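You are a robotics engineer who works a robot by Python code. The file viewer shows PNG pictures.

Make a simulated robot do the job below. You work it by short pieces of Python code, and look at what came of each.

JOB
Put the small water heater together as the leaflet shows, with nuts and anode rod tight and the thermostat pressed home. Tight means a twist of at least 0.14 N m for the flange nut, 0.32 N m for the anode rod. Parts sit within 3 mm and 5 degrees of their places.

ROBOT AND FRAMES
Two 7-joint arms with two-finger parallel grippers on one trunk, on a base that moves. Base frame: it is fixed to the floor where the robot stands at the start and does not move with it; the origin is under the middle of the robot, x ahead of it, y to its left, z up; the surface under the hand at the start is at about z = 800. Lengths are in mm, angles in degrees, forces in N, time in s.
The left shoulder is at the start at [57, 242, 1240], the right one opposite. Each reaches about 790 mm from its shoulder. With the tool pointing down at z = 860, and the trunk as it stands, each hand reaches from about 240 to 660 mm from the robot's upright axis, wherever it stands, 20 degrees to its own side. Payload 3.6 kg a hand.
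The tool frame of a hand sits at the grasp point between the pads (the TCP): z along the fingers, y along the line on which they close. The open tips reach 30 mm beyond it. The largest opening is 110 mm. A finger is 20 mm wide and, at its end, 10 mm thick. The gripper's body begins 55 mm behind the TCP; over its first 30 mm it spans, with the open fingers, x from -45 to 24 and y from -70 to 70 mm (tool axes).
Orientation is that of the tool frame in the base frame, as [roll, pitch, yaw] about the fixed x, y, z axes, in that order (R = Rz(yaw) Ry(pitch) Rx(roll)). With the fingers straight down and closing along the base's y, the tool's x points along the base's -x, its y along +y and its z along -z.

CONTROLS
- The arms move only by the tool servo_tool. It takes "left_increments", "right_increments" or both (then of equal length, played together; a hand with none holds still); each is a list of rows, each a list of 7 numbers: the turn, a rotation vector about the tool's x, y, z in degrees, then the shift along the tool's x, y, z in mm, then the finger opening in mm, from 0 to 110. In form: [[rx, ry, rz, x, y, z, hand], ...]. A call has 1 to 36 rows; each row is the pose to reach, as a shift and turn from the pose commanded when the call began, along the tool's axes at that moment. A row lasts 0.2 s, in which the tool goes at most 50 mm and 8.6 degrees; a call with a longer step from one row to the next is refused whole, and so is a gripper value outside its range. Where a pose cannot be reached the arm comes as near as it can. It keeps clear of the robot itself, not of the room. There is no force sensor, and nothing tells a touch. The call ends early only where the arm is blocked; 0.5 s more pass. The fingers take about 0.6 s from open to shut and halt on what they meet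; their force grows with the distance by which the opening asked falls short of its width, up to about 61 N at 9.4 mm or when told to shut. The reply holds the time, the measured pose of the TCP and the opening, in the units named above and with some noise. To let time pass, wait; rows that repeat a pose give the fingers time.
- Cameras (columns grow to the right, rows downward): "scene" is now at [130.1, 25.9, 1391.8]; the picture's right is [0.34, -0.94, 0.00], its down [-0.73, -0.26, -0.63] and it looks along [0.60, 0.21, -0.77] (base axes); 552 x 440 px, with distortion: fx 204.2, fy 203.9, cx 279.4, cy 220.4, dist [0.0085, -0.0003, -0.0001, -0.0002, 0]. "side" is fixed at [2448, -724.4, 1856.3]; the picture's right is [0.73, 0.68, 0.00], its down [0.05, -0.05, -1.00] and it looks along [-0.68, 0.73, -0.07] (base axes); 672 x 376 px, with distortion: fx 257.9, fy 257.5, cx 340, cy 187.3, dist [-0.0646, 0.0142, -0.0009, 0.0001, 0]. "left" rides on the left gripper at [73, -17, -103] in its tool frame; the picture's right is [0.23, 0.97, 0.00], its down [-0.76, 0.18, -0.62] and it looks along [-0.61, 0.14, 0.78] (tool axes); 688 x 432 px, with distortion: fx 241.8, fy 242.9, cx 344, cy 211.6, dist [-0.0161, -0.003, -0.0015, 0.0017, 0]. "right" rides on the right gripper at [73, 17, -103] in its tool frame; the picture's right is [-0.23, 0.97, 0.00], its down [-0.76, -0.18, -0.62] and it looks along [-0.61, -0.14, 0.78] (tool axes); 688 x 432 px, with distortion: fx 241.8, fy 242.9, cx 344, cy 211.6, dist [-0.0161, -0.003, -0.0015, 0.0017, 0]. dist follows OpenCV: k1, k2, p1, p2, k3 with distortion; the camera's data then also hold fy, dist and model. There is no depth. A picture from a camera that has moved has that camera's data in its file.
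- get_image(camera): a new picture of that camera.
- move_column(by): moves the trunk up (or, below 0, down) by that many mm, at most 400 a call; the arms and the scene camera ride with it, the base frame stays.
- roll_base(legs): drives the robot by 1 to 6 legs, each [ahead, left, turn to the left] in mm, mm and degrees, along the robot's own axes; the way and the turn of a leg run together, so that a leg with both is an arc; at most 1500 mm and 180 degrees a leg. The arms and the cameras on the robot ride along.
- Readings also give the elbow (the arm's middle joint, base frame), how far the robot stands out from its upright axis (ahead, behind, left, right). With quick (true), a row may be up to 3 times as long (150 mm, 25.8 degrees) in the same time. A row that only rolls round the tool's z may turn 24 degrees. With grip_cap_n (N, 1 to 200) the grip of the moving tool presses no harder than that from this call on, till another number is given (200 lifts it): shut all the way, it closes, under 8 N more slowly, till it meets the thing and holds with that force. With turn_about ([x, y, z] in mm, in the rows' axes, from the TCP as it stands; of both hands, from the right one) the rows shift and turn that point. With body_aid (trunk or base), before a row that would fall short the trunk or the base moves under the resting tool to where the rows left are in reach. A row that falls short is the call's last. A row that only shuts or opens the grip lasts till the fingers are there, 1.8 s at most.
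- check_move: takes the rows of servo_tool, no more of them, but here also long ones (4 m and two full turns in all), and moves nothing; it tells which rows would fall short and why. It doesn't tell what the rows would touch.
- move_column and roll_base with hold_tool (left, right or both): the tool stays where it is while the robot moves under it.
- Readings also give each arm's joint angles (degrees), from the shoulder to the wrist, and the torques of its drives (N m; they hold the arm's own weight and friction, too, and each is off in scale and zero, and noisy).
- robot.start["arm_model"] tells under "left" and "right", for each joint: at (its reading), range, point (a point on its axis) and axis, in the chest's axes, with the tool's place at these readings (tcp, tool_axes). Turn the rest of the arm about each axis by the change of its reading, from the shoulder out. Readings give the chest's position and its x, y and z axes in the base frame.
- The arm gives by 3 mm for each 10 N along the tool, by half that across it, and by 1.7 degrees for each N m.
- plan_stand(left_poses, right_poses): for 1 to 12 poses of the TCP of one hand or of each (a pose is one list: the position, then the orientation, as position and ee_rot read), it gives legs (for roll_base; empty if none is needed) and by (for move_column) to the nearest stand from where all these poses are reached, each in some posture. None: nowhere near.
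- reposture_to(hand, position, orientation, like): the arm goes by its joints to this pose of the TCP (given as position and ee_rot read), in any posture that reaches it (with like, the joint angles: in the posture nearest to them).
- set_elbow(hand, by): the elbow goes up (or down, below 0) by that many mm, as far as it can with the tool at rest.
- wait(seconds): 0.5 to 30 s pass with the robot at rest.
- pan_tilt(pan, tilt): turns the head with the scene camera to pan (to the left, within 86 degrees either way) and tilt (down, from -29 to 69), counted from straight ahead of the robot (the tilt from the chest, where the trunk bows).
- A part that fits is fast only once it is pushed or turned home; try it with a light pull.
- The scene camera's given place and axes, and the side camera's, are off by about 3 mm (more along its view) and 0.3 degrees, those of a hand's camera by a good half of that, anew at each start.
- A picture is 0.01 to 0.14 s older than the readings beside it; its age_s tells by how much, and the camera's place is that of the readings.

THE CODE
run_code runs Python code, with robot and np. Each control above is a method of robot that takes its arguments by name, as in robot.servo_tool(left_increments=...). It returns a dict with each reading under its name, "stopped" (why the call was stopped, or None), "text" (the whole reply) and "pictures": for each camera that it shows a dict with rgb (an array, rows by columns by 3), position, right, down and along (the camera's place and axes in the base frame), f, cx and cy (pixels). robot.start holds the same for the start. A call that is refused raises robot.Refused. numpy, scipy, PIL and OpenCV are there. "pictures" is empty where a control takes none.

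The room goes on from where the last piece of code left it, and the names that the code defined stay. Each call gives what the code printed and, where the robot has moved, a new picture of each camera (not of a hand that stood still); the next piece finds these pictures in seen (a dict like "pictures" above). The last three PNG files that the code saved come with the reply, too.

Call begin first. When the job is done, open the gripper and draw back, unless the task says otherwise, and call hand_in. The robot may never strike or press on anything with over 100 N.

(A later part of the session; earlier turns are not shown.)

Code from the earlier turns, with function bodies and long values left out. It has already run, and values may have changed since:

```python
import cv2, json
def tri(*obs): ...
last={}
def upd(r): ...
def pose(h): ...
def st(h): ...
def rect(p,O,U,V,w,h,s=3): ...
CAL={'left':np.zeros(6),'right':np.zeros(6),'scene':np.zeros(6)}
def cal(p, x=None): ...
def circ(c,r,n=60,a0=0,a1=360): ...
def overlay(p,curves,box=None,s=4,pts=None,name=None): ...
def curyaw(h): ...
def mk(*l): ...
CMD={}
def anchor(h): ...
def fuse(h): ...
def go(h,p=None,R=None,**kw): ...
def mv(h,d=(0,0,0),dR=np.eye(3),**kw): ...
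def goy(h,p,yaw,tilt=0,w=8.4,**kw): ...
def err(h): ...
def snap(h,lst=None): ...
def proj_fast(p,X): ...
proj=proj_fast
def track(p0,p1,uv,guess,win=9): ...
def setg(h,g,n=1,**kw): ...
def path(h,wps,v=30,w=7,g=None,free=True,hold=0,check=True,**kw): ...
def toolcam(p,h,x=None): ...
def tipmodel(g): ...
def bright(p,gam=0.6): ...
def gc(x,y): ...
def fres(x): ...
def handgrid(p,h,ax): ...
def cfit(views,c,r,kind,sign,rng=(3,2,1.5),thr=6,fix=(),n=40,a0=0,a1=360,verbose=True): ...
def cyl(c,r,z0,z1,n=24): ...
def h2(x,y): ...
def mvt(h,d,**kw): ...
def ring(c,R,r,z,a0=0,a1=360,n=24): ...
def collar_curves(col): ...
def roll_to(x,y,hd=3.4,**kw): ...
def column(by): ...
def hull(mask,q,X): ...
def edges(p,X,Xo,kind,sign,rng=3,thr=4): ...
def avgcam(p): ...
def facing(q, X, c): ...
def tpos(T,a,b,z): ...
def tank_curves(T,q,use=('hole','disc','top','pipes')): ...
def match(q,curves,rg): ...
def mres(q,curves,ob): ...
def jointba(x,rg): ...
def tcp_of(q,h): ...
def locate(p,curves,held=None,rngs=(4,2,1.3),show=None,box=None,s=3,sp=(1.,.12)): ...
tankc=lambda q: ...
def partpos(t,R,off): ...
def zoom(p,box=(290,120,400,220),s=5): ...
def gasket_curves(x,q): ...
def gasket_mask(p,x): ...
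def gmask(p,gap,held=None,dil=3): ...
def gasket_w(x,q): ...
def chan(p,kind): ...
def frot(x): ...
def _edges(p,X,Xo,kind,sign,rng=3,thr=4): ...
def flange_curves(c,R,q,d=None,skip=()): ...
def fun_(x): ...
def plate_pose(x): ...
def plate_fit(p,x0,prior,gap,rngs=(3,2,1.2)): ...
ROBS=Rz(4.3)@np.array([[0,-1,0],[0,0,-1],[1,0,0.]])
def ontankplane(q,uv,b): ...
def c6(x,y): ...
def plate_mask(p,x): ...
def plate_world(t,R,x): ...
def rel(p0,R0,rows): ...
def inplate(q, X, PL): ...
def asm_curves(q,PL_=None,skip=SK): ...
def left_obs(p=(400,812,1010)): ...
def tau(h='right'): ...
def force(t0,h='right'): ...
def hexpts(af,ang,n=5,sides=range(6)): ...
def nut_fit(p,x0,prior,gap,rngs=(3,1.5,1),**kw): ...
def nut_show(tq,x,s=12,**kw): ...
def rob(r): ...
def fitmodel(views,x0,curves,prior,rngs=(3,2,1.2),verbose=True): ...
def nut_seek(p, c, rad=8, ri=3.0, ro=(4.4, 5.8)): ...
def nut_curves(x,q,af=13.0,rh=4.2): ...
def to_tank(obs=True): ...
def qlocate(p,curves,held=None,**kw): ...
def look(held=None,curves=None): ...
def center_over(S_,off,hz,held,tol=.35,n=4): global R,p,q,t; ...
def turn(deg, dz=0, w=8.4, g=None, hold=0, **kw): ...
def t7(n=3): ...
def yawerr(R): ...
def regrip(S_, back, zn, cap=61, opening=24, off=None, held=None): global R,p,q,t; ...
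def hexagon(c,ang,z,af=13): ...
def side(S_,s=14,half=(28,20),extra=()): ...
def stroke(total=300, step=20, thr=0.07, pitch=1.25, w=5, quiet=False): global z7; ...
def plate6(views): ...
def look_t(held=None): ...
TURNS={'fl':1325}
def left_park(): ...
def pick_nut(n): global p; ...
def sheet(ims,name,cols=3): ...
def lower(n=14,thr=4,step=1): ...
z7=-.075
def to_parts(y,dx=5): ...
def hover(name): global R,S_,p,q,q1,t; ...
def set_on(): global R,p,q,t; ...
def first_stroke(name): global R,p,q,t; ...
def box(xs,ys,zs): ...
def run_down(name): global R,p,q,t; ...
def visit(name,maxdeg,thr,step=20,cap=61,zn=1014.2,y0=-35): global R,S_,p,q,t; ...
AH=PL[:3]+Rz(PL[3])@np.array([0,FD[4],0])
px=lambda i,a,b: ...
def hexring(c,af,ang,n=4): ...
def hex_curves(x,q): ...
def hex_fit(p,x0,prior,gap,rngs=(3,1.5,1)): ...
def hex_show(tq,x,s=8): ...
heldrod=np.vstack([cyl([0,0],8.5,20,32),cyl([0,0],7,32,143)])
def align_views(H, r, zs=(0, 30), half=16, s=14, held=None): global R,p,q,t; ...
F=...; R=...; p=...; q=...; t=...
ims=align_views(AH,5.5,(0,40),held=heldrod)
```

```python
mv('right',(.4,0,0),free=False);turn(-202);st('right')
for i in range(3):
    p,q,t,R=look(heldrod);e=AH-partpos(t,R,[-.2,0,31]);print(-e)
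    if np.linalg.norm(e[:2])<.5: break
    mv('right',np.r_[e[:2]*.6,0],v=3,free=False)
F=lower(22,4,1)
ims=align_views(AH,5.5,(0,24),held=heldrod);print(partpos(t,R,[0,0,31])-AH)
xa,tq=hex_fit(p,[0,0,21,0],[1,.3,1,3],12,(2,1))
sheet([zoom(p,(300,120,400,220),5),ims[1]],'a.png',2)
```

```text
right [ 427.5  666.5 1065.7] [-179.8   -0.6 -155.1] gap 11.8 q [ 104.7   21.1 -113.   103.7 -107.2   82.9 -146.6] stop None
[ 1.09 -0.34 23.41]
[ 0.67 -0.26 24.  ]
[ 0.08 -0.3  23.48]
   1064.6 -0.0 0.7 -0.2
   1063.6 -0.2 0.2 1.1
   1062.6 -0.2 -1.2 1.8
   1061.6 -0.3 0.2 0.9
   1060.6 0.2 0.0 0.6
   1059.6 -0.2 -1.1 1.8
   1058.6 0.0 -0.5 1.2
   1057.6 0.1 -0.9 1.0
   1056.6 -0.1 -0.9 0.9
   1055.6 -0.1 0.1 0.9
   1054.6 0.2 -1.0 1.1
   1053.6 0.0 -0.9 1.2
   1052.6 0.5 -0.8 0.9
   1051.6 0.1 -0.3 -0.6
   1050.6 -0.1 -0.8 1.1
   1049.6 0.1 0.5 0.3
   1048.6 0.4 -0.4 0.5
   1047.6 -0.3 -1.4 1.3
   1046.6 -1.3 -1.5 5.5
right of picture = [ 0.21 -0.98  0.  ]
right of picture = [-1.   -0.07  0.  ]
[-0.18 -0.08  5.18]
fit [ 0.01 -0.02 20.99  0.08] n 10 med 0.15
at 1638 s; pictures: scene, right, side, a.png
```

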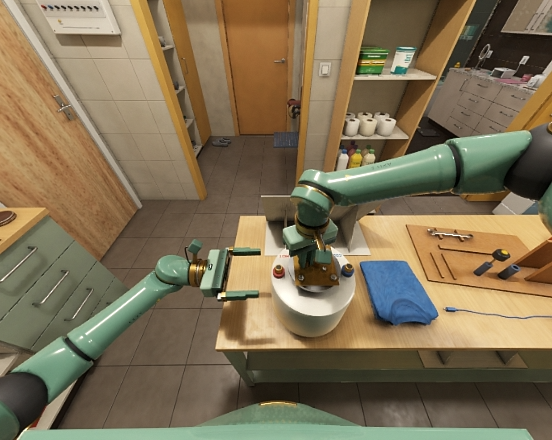

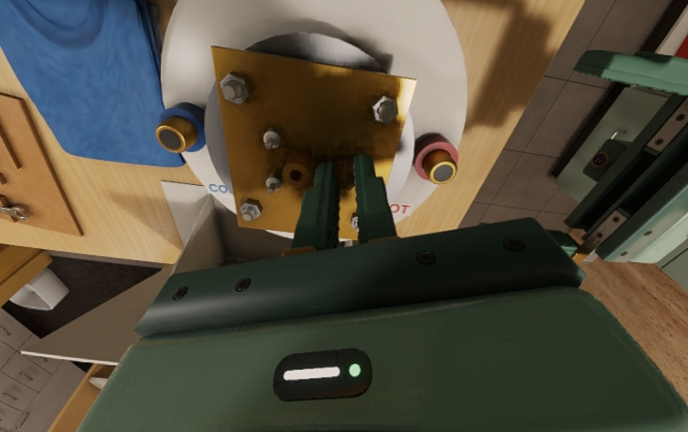

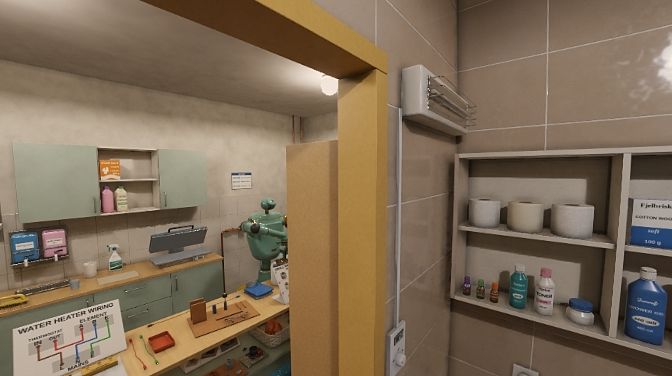

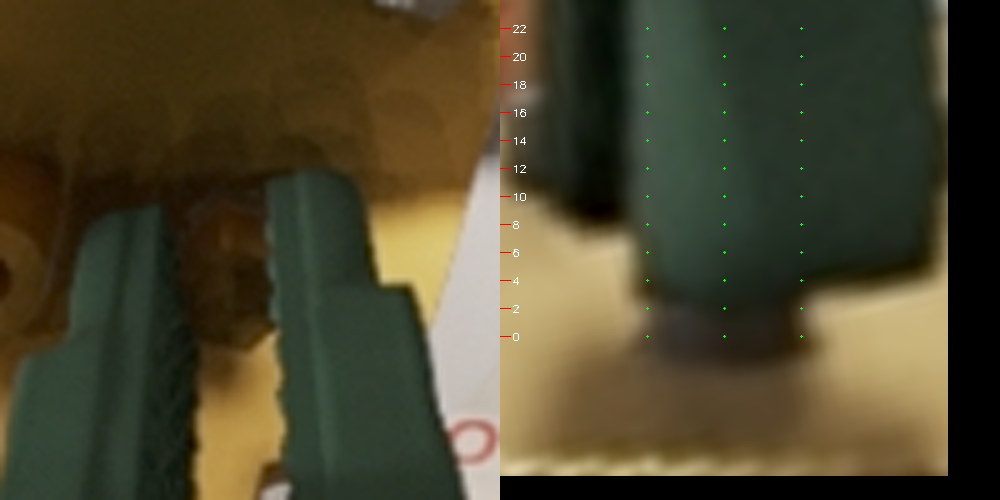

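```python
mv('right',(0,0,.8),free=False)
tot,tt=stroke(300,30,thr=.15,pitch=1.5,w=7);TURNS['an']=tot;st('right')
p,q,t,R=look(heldrod);print(partpos(t,R,[0,0,31])-AH)
t0=tau();mv('right',(0,0,4),v=3,free=False);F=force(t0);print('pull',F);p2,q,t,R=look(heldrod);print(partpos(t,R,[0,0,31])-AH)
mv('right',(0,0,-3),v=3,free=False)
ims=align_views(AH,5.5,(0,24),held=heldrod)
sheet([zoom(p,(300,120,400,220),5),ims[1]],'a.png',2)
```

```text
turned 300 torques [np.float64(0.03), np.float64(0.02), np.float64(0.03), np.float64(0.02), np.float64(0.0), np.float64(0.03), np.float64(0.02), np.float64(0.02), np.float64(0.03), np.float64(0.02)] gap 11.8 z 1047.6 lag 0.07
right [ 426.7  666.9 1047.6] [-179.8   -0.2  -94.9] gap 11.8 q [  74.3   24.2  -79.8  104.  -146.9  118.7  135.2] stop None
[0.16 0.16 3.91]
pull [ 0.45  2.1  -8.97]
[0.17 0.18 3.92]
right of picture = [ 0.95 -0.3   0.  ]
right of picture = [-1.   -0.07  0.  ]
at 1655 s; pictures: scene, right, left, side, a.png
```

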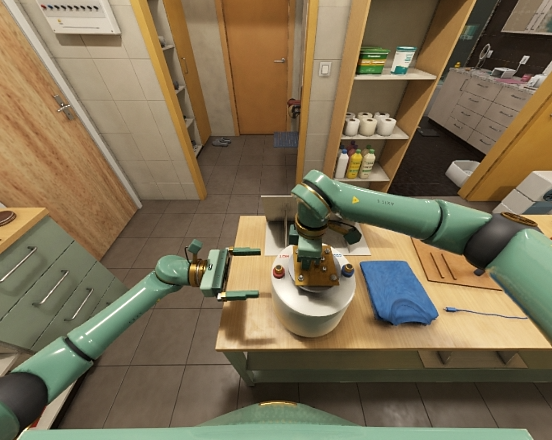

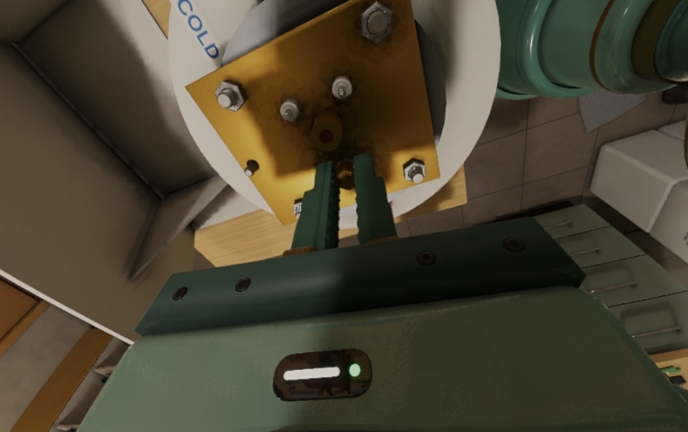

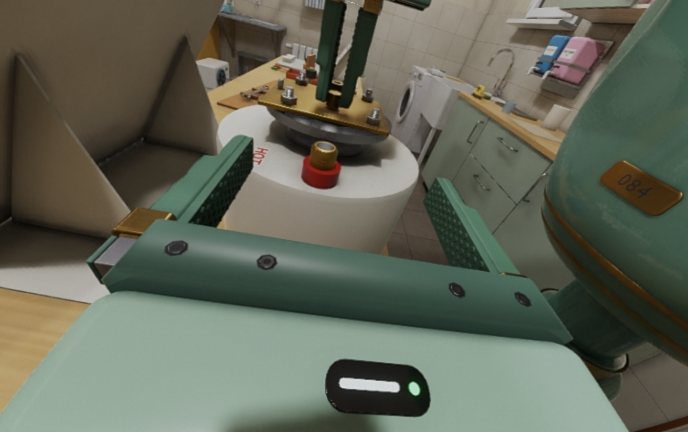

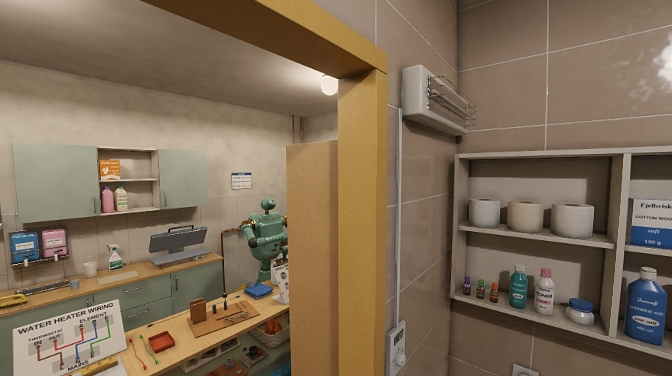

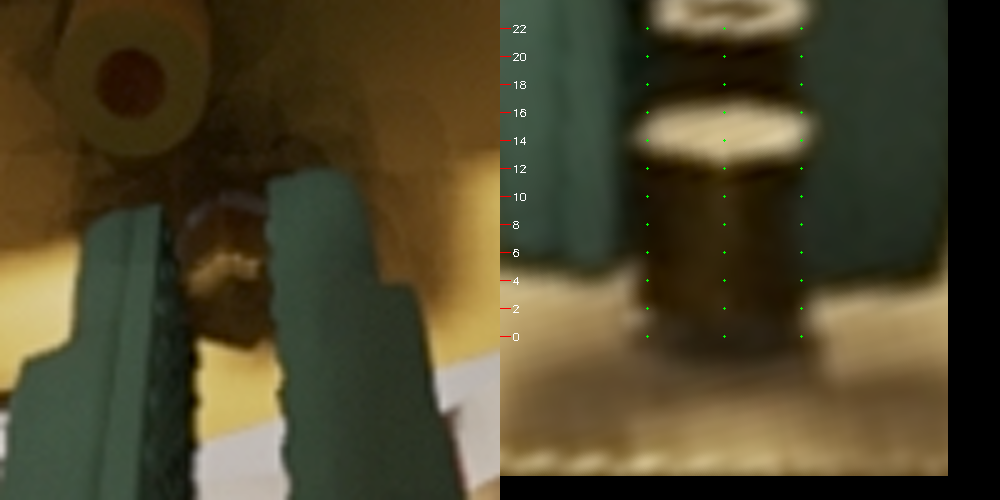

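```python
heldhead=cyl([0,0],9,18,33)
def an_regrip(zn,back=180,cap=61):
    setg('right',24,2);mv('right',(0,0,24),v=10,free=False)
    turn(-back,w=20);mv('right',(0,0,-21),v=8,free=False)
    im=regrip(AH,0,zn,cap,24,np.array([0,0,30.7]),heldhead)
    assert 10.5<last['right_finger_gap']<13
    return im
ims=[]
for zn in (1016.6,1015.8,1015.2,1014.8):
    an_regrip(zn)
    tot,tt=stroke(180,30,thr=.12,pitch=1.5,w=7);TURNS['an']+=tot
    ims.append(align_views(AH,5.5,(0,24),held=heldhead)[1]);print(TURNS['an'],partpos(t,R,[0,0,30.7])-AH)
    if tt>.12: break
sheet(ims,'a.png',2)
```

```text
regrip error [-0.1   0.46 -0.35]
  gap 11.5
  turned 180 torques [np.float64(0.02), np.float64(-0.03), np.float64(0.03), np.float64(0.04), np.float64(0.05), np.float64(0.02)] gap 11.5 z 1047.1 lag 0.07
right of picture = [ 0.96 -0.29  0.  ]
right of picture = [-1.   -0.07  0.  ]
480 [0.14 0.19 3.84]
  regrip error [0.24 0.3  0.17]
  gap 11.7
  turned 180 torques [np.float64(0.03), np.float64(0.0), np.float64(0.05), np.float64(0.02), np.float64(0.06), np.float64(0.03)] gap 11.6 z 1045.0 lag -0.03
right of picture = [ 0.95 -0.3   0.  ]
right of picture = [-1.   -0.07  0.  ]
660 [0.14 0.5  2.67]
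  regrip error [-0.14  0.58  0.32]
  gap 11.5
  turned 180 torques [np.float64(0.03), np.float64(0.03), np.float64(0.0), np.float64(0.02), np.float64(-0.04), np.float64(0.03)] gap 11.5 z 1045.1 lag -0.13
right of picture = [ 0.95 -0.3   0.  ]
right of picture = [-1.   -0.07  0.  ]
840 [0.17 0.8  2.38]
  regrip error [-0.53  0.56  0.01]
  gap 11.5
  turned 180 torques [np.float64(0.03), np.float64(0.0), np.float64(0.02), np.float64(0.03), np.float64(0.03), np.float64(0.0)] gap 11.5 z 1045.6 lag -0.23
right of picture = [ 0.96 -0.3   0.  ]
right of picture = [-1.   -0.07  0.  ]
1020 [0.2  0.62 1.98]
at 1734 s; pictures: scene, left, side, a.png
```

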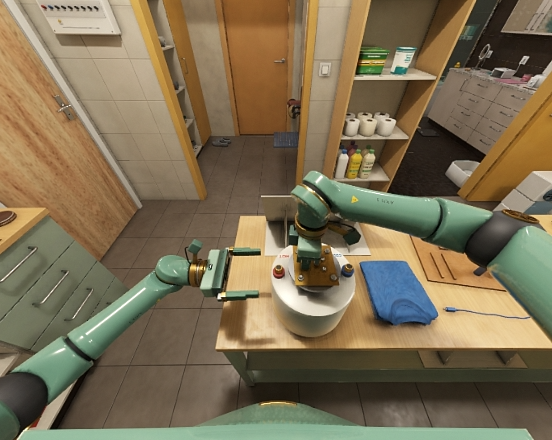

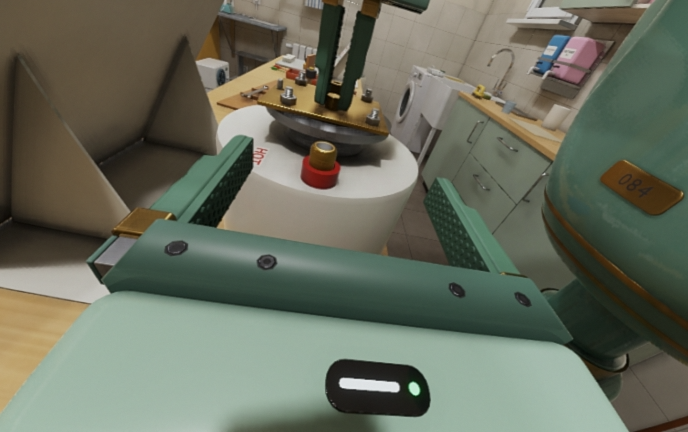

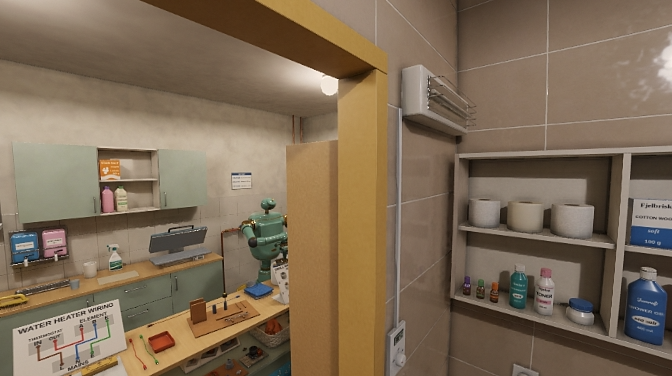

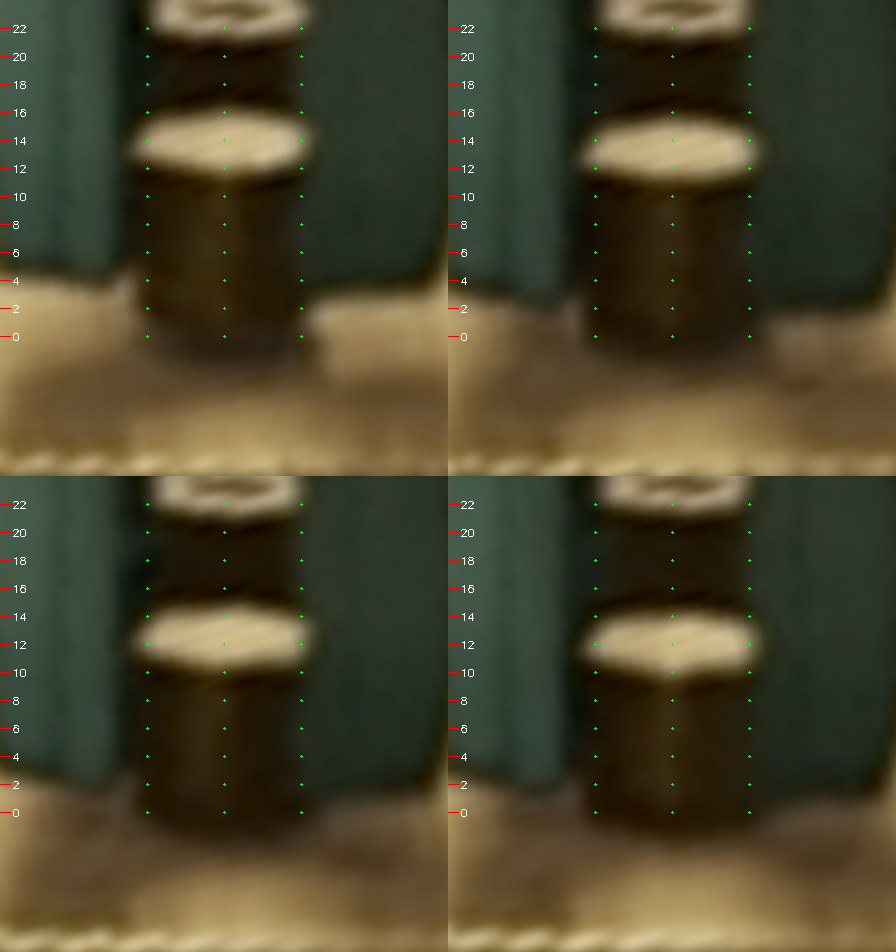

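```python
ims=[];AH2=AH+[.1,.3,0]
for zn in (1014.8,1014.6,1014.4,1014.4):
    an_regrip(zn)
    tot,tt=stroke(180,20,thr=.14,pitch=1.25,w=7);TURNS['an']+=tot
    ims.append(align_views(AH,5.5,(0,24),held=heldhead)[1]);print(TURNS['an'],partpos(t,R,[0,0,30.7])-AH,curyaw('right'))
    if tt>.14: break
sheet(ims,'a.png',2)
```

```text
regrip error [ 0.06 -0.22 -0.25]
  gap 11.4
  turned 40 torques [np.float64(0.02), np.float64(0.19)] gap 11.4 z 1045.7 lag 0.37
right of picture = [-0.55  0.84  0.  ]
right of picture = [-1.   -0.07  0.  ]
1060 [-0.58 -0.14  2.56] -134.6
at 1748 s; pictures: scene, right, side, a.png
```

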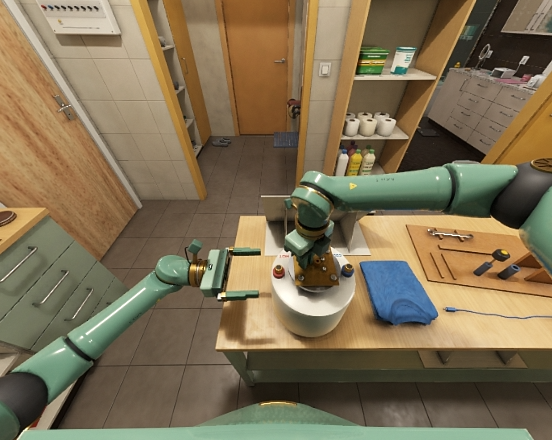

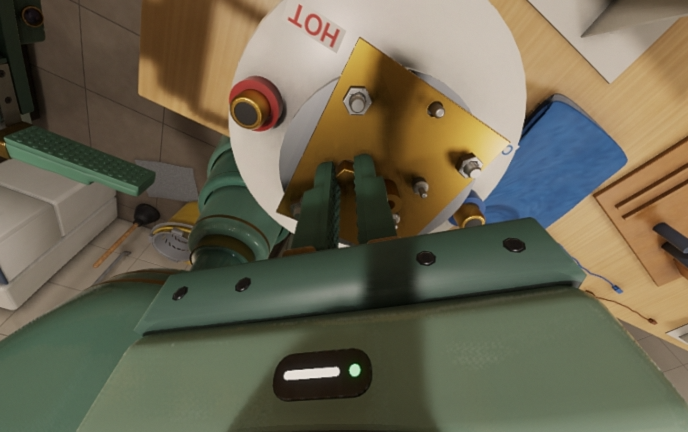

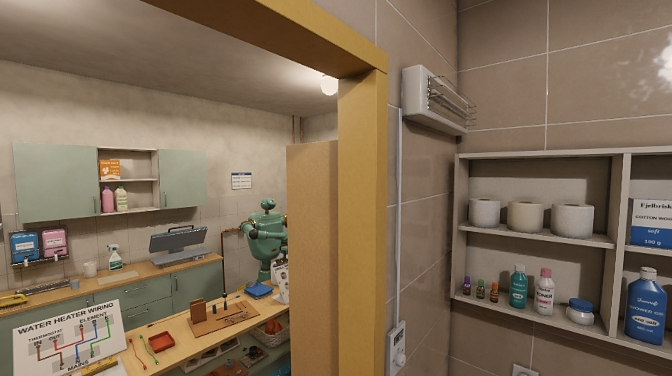

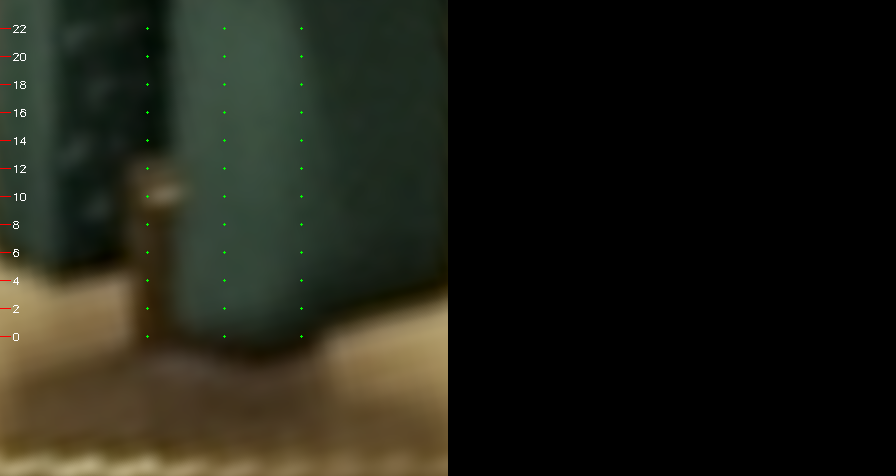

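```python
print(t7(3)-z7);YA=curyaw('right')
setg('right',16,2);print(t7(2)-z7);mv('right',(0,0,26),v=6,free=False);setg('right',24,2);turn(-60,w=15)
ims=align_views(AH,6.5,(-2,24),half=20,s=16,held=heldhead)
# a closer look with the left camera
go('left',[410,790,985],ROBS,v=8);ims+=align_views(AH,6.5,(-2,24),half=20,s=16,held=heldhead)[1:]
sheet([ims[1],ims[2],zoom(p,(300,100,400,200),6)],'a.png',2)
```

```text
0.13166666666666665
0.014999999999999993
right of picture = [-1.   -0.03  0.  ]
right of picture = [-1.   -0.07  0.  ]
right of picture = [-1.   -0.04  0.  ]
right of picture = [-1.   -0.03  0.  ]
at 1757 s; pictures: scene, right, left, side, a.png
```

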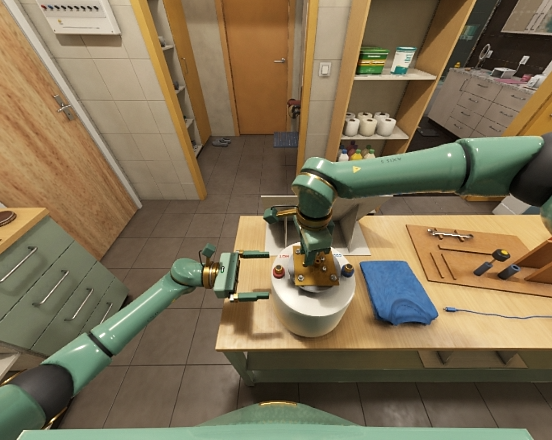

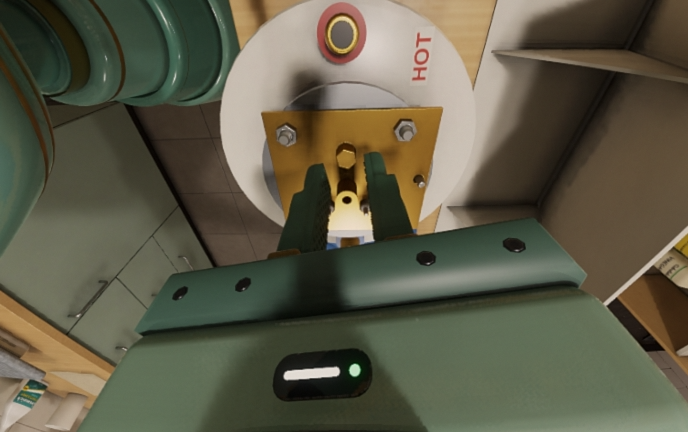

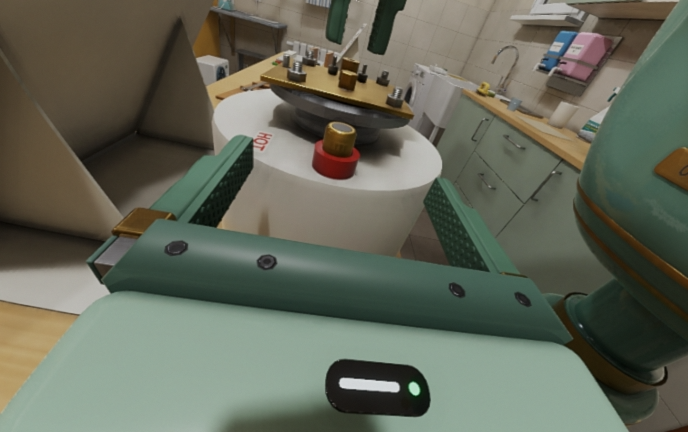

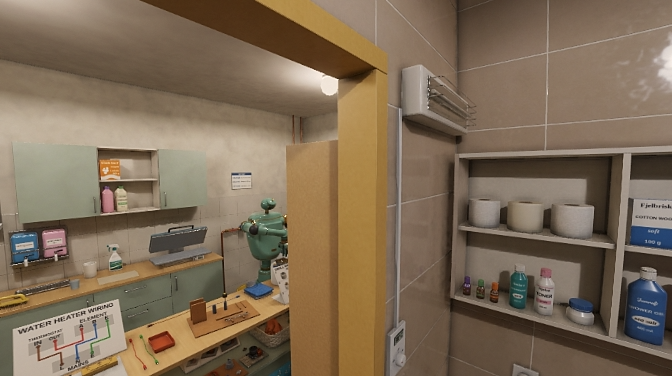

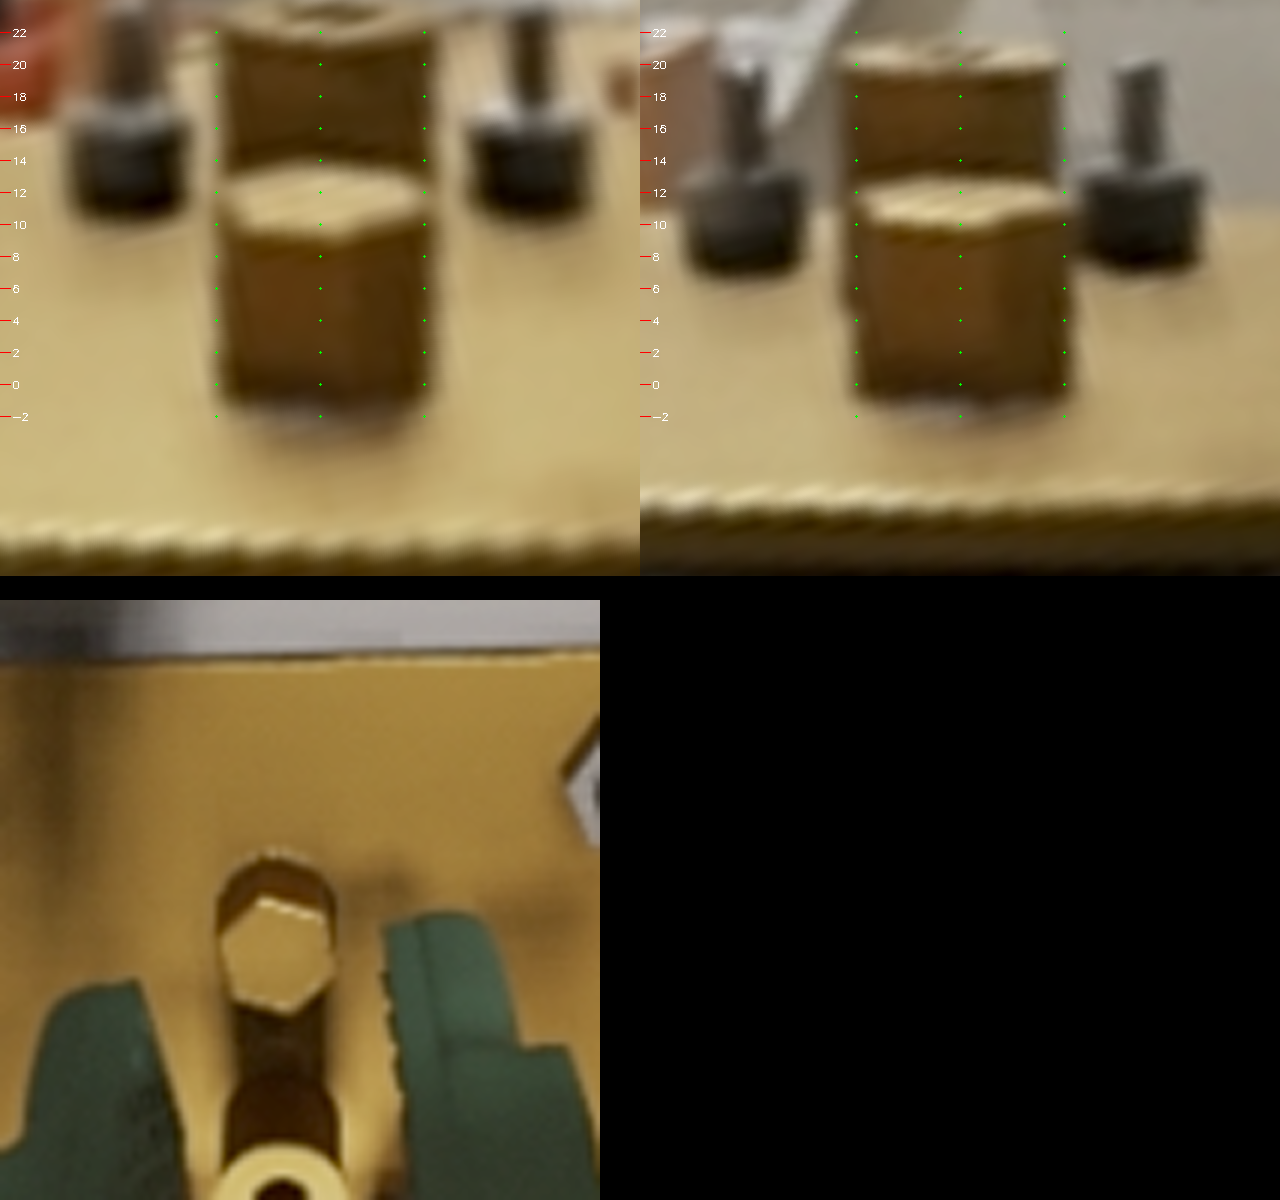

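```python
go('left',[400,812,1010],ROBS,v=8)
mv('right',(0,0,-23),v=8,free=False)
regrip(AH,0,1013.9,200,24,np.array([0,0,30.7]),heldhead);print(t7(2)-z7,curyaw('right'))
tot,tt=stroke(48,4,thr=.46,pitch=1.25,w=3);TURNS['an']+=tot;print(TURNS,curyaw('right'))
p=snap('right');xa,tq=hex_fit(p,[0,0,20.6,0],[1,.3,1,20],12,(2,1));sheet([hex_show(tq,xa,10)],'a.png',1)
```

```text
regrip error [-0.48  0.12  0.13]
  gap 11.7
-1.3877787807814457e-17 -74.99982546698621
  turned 16 torques [np.float64(0.27), np.float64(0.34), np.float64(0.4), np.float64(0.49)] gap 11.7 z 1042.8 lag 0.57
{'fl': 1512, 'nr': 1510, 'nl': 1500, 'fr': 1502, 'an': 1076} -90.3994763967053
fit [-0.08  0.11 21.   -1.95] n 17 med 0.12
at 1773 s; pictures: scene, right, left, side, a.png
```

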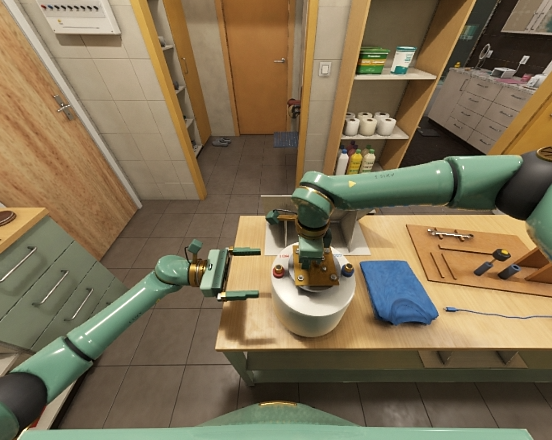

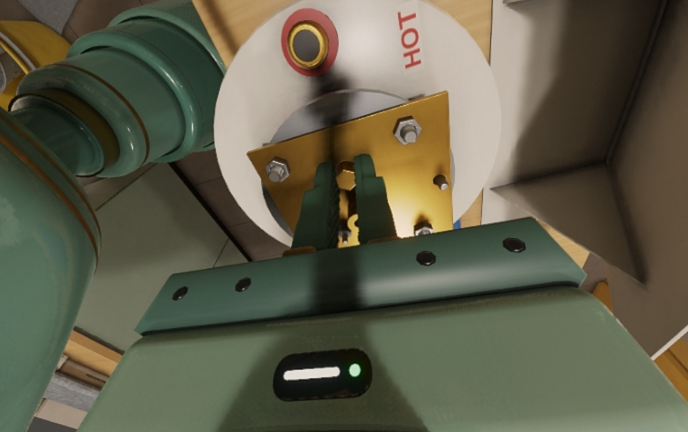

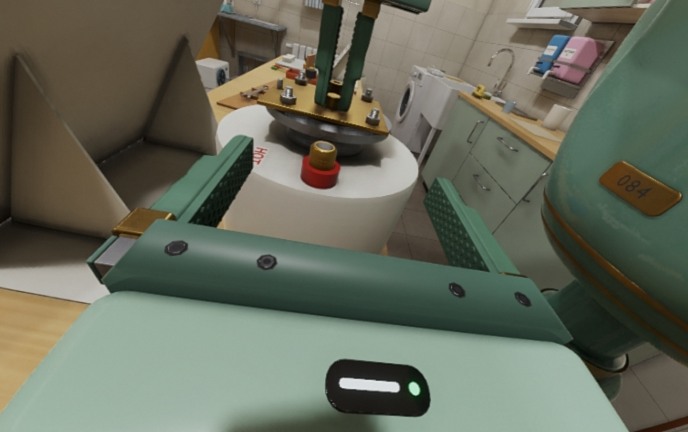

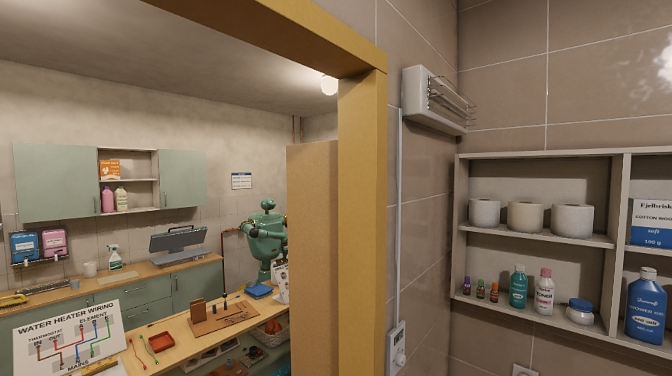

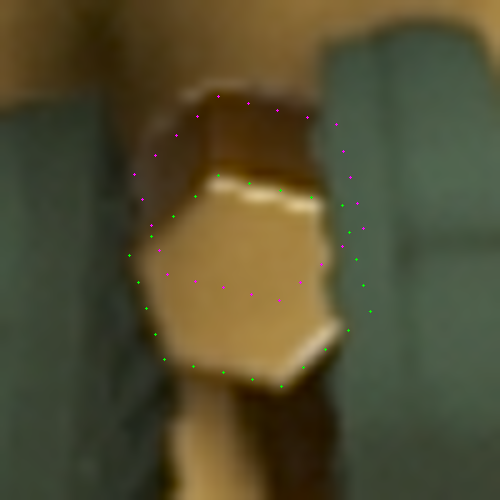

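```python
v=[];l=[]
for i in range(4): upd(robot.wait(seconds=.5));v.append(tau()[6]-z7);l.append(yawerr(pose('right')[1]))
print(np.round(v,2),np.round(l,2))
setg('right',24,2);v=[];l=[]
for i in range(4): upd(robot.wait(seconds=.5));v.append(tau()[6]-z7);l.append(yawerr(pose('right')[1]))
print(np.round(v,2),np.round(l,2))
p=snap('right');xa,tq=hex_fit(p,[0,0,20.6,0],[1,1,1,20],24,(2,1));ims=[hex_show(tq,xa,10)]
mv('right',(0,0,30),v=8,free=False);mv('right',(0,0,40),v=15);goy('right',None,-177)
to_parts(190)
T0=np.array([556.7,26.5,937.]);VT=[];setg('right',70,2)
for yw,d,z in ((-186,(-60,0),1010),(-186,(0,0),1000),(-96,(0,0),1000),(-6,(0,0),1000)):
    goy('right',[T0[0]+d[0],T0[1]+d[1],z],yw);p=snap('right');VT.append(cal(avgcam(p),CAL['right']))
orgT=[];ims=[]
for q in VT:
    u=np.round(proj(q,T0-[0,0,25])).astype(int);o=(max(u[0]-50,0),max(u[1]-50,0));orgT.append(np.array(o));ims.append(overlay(bright(q,.7),[circ(T0,9,12)],(*o,o[0]+100,o[1]+100),6))
sheet(ims,'a.png',2)
```

```text
[0.38 0.38 0.38 0.4 ] [0.47 0.47 0.47 0.47]
[0. 0. 0. 0.] [-0.03 -0.03  0.07  0.07]
fit [-1.16 -0.3  20.49 -3.27] n 30 med 0.18
left elbow [163.6, 1225.7, 1214.0]
base [ 48.9 192.3   1.7] None [516.0, 316.0, 582.0, 527.0]
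chest [99.4, 194.5, 1190.3] None
right [ 468.3   -9.8 1032.4] [179.9   0.    1.9] gap 23.8 q [ 102.4   52.7  -87.7  121.3 -123.   114.5   31. ] stop None
left [ 439.5  353.9 1206.4] [-70.8 -90.  164. ] gap 109.4 q [ 46.1  58.3 -21.5 123.3 -55.6  58.5 -65.2] stop None
left elbow [230.3, 697.8, 1069.4]
at 1806 s; pictures: scene, right, left, side, a.png
```

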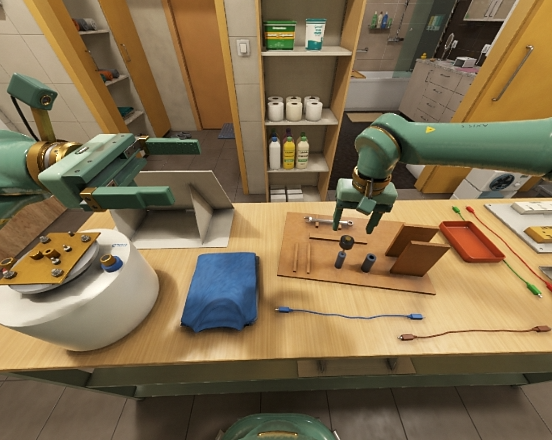

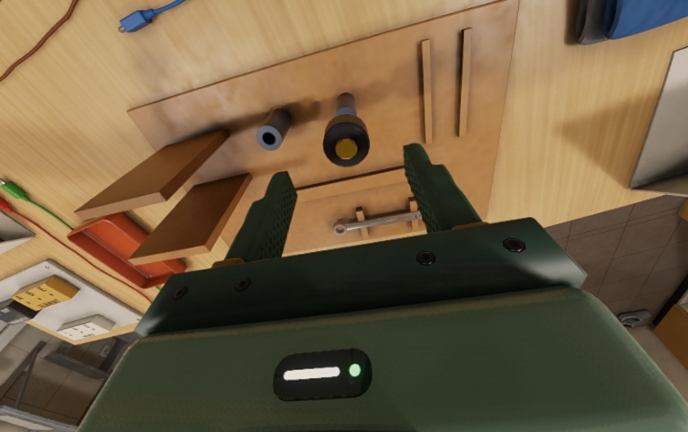

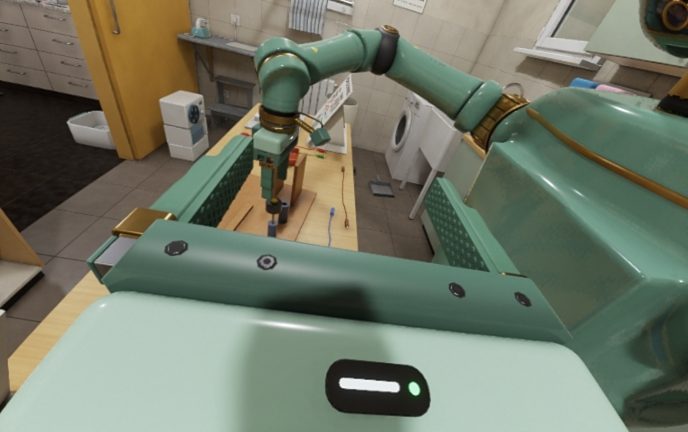

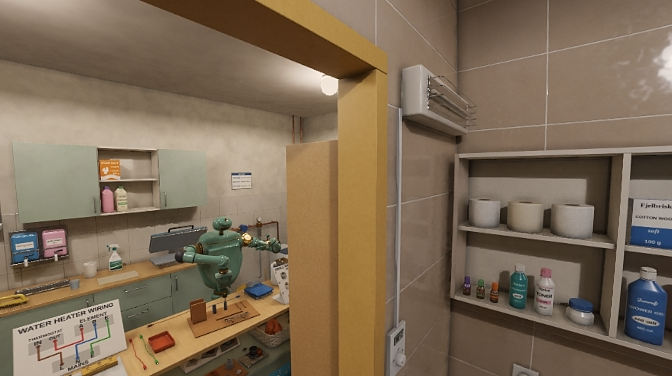

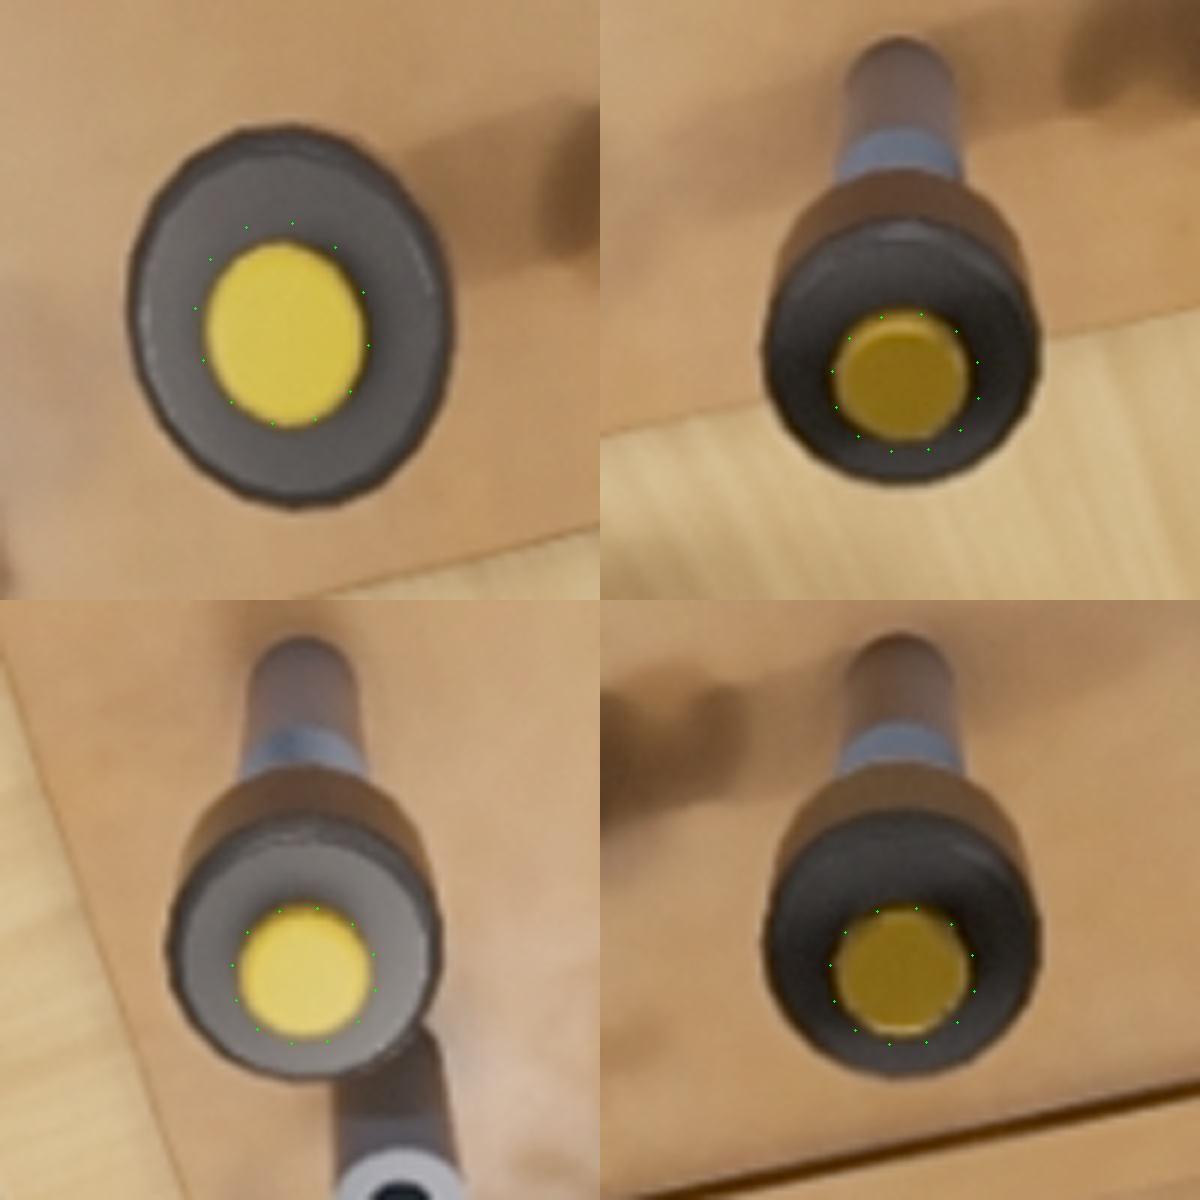

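```python
pxT=lambda i,a,b:orgT[i]+(np.array([a,b])+.5)/6-.5
TT,res=tri(*[(VT[i],*pxT(i,*u)) for i,u in enumerate([(285,337),(302,385),(305,377),(302,377)])]);print(TT,res)
TH,res=tri(*[(VT[i],*pxT(i,*u)) for i,u in enumerate([(291,322),(302,352),(305,347),(302,345)])]);print(TH,res)
ims=[]
for i,q in enumerate(VT):
    o=orgT[i];ims.append(overlay(bright(q,.7),[circ(TT,8,16),circ(np.r_[TT[:2],TT[2]-6],18,32),circ(np.r_[TT[:2],TT[2]-28],18,32)],(o[0]+10,o[1]+10,o[0]+90,o[1]+90),6))
sheet(ims,'a.png',2)
mv('right',(0,0,20));goy('right',None,-180);setg('right',24,2)
to_tank()
goy('right',[AH[0],AH[1],1100],-177);goy('right',[AH[0],AH[1],1075],-89);go('right',[AH[0],AH[1],1062],v=8)
p,q,t,R=look(heldhead);e=AH-partpos(t,R,[0,0,30.7]);print(e);mv('right',np.r_[e[:2]*.8,e[2]+3],v=5,free=False)
regrip(AH,0,1013.9,200,24,np.array([0,0,30.7]),heldhead);print(t7(2)-z7,curyaw('right'))
for i in range(8):
    turn(3,w=3);a_=tau()[6]-z7;l_=yawerr(pose('right')[1]);upd(robot.wait(seconds=1.5));b_=t7(2)-z7;TURNS['an']+=3
    print(round(a_,2),round(b_,2),'lag',round(l_,2),round(yawerr(pose('right')[1]),2),last['right_finger_gap'])
    if b_>.49 or a_>.62: break
setg('right',24,2);p=snap('right');xa,tq=hex_fit(p,[0,0,20.6,0],[1,1,1,20],24,(2,1));print(curyaw('right'))
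mv('right',(0,0,30),v=8,free=False)
```

```text
[556.48  26.62 936.99] [array([-0.6, -1.3]), array([0.5, 0.3]), array([-0.6,  0. ]), array([ 0.1, -0.2])]
[556.61  26.64 927.53] [array([-0.1, -0.8]), array([0.4, 0.3]), array([-0.4, -0.2]), array([0.1, 0.1])]
chest [70.5, 193.8, 1309.3] None
base [ -4.1 714.4   3.3] None [547.0, 316.0, 562.0, 489.0]
left [ 400.2  811.5 1011.5] [ 51.1 -89.8  42.9] gap 109.4 q [  22.    32.5  -38.3   88.9  -69.1   68.7 -114.2] stop None
right [ 455.4  561.8 1153.9] [-179.9    0.     1.2] gap 24.1 q [  99.6   41.3  -91.6  105.1 -121.   111.1   29.7] stop None
[ -0.46   2.55 -19.97]
  regrip error [ 0.12 -0.35 -0.27]
  gap 11.5
0.08499999999999999 -88.59965093450406
0.54 0.43 lag 0.97 0.68 11.6
0.56 0.44 lag 0.98 0.78 10.8
0.5 0.32 lag 0.67 0.47 11.1
0.44 0.24 lag 0.87 0.67 11.3
0.34 0.31 lag 0.87 0.77 12.7
0.36 0.32 lag 0.77 0.77 12.9
0.38 0.3 lag 0.68 0.58 13.0
0.32 0.24 lag 0.58 0.48 13.0
fit [ 0.16 -0.07 20.71 -8.15] n 26 med 0.41
-112.79842919649612
at 1859 s; pictures: scene, right, left, side, a.png
```

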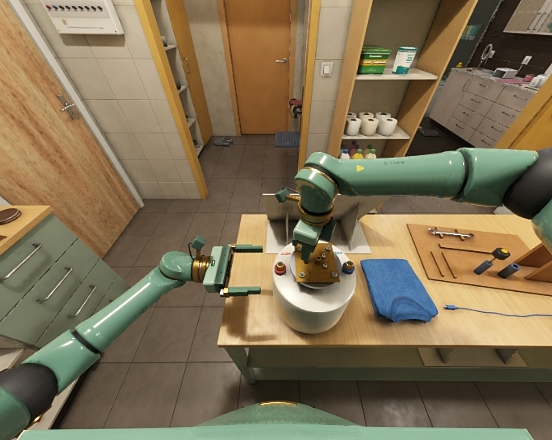

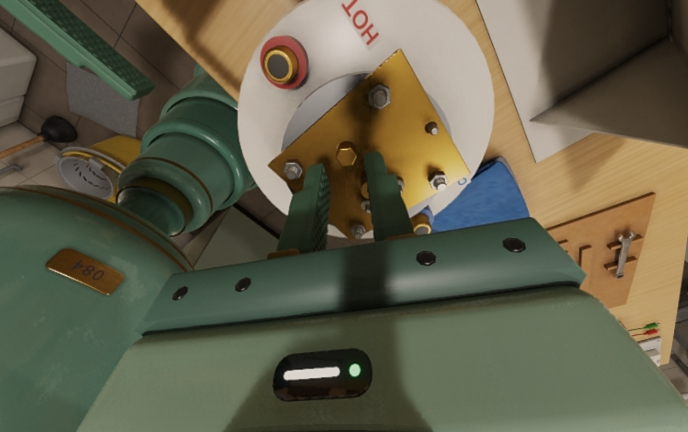

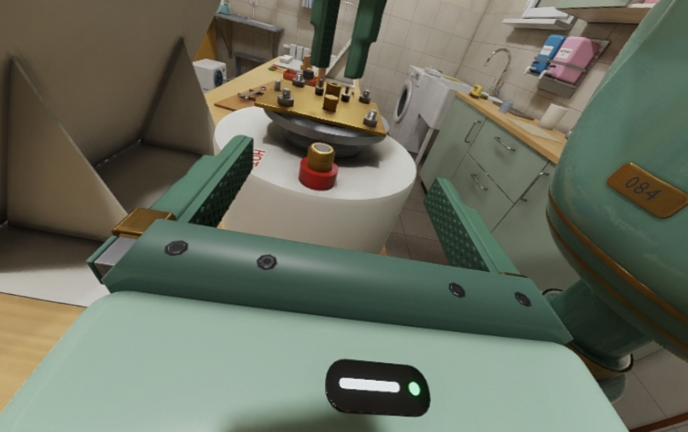

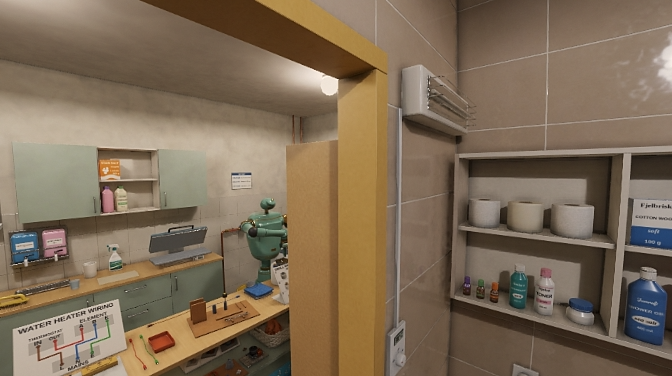

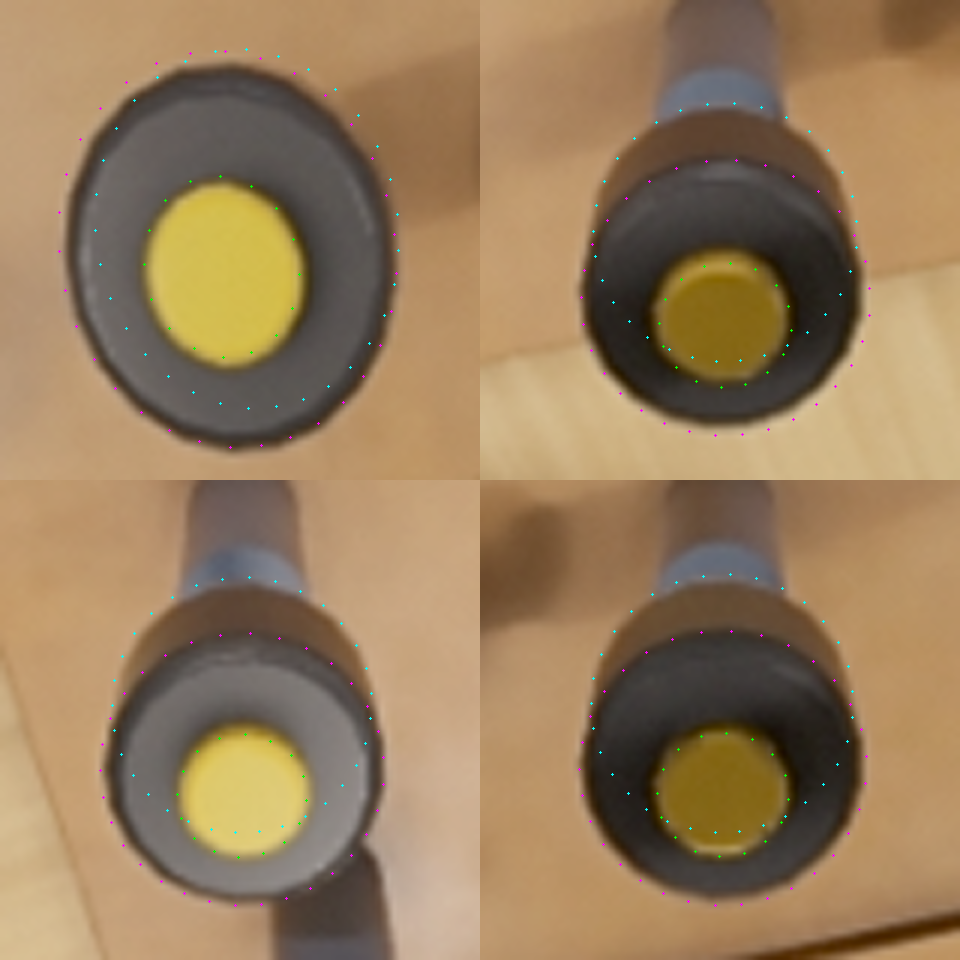

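```python
ims=[]
for a0 in (0,-10,-20,-28):
    xa,tq=hex_fit(p,[0,0,20.6,a0],[1,1,1,20],24,(2,1,1))
xa,tq=hex_fit(p,[0,0,20.6,-20],[1,1,1,20],24,(2,1,1));ims.append(hex_show(tq,xa,10))
turn(-25);p2=snap('right');zz=CMD['right'][0][2]-AH[2]-11.4
xa,tq=hex_fit(p2,[0,0,zz,0],[1.5,1.5,1,20],24,(3,2,1));ims.append(hex_show(tq,xa,10));print(curyaw('right'))
ims.append(align_views(AH,6.5,(-2,24),half=20,s=16,held=heldhead)[1])
sheet(ims,'a.png',3)
```

```text
fit [  0.2    0.04  20.54 -12.66] n 28 med 0.30
fit [ -0.27   0.05  20.99 -23.44] n 36 med 0.15
fit [ -0.26   0.05  20.96 -23.98] n 36 med 0.11
fit [ -0.26   0.05  20.96 -24.1 ] n 36 med 0.15
fit [ -0.26   0.05  20.96 -23.98] n 36 med 0.11
fit [ 0.11  0.07 51.02  1.23] n 30 med 0.15
-88.0
right of picture = [-0.98  0.17  0.  ]
right of picture = [-1.   -0.07  0.  ]
at 1861 s; pictures: scene, right, side, a.png
```

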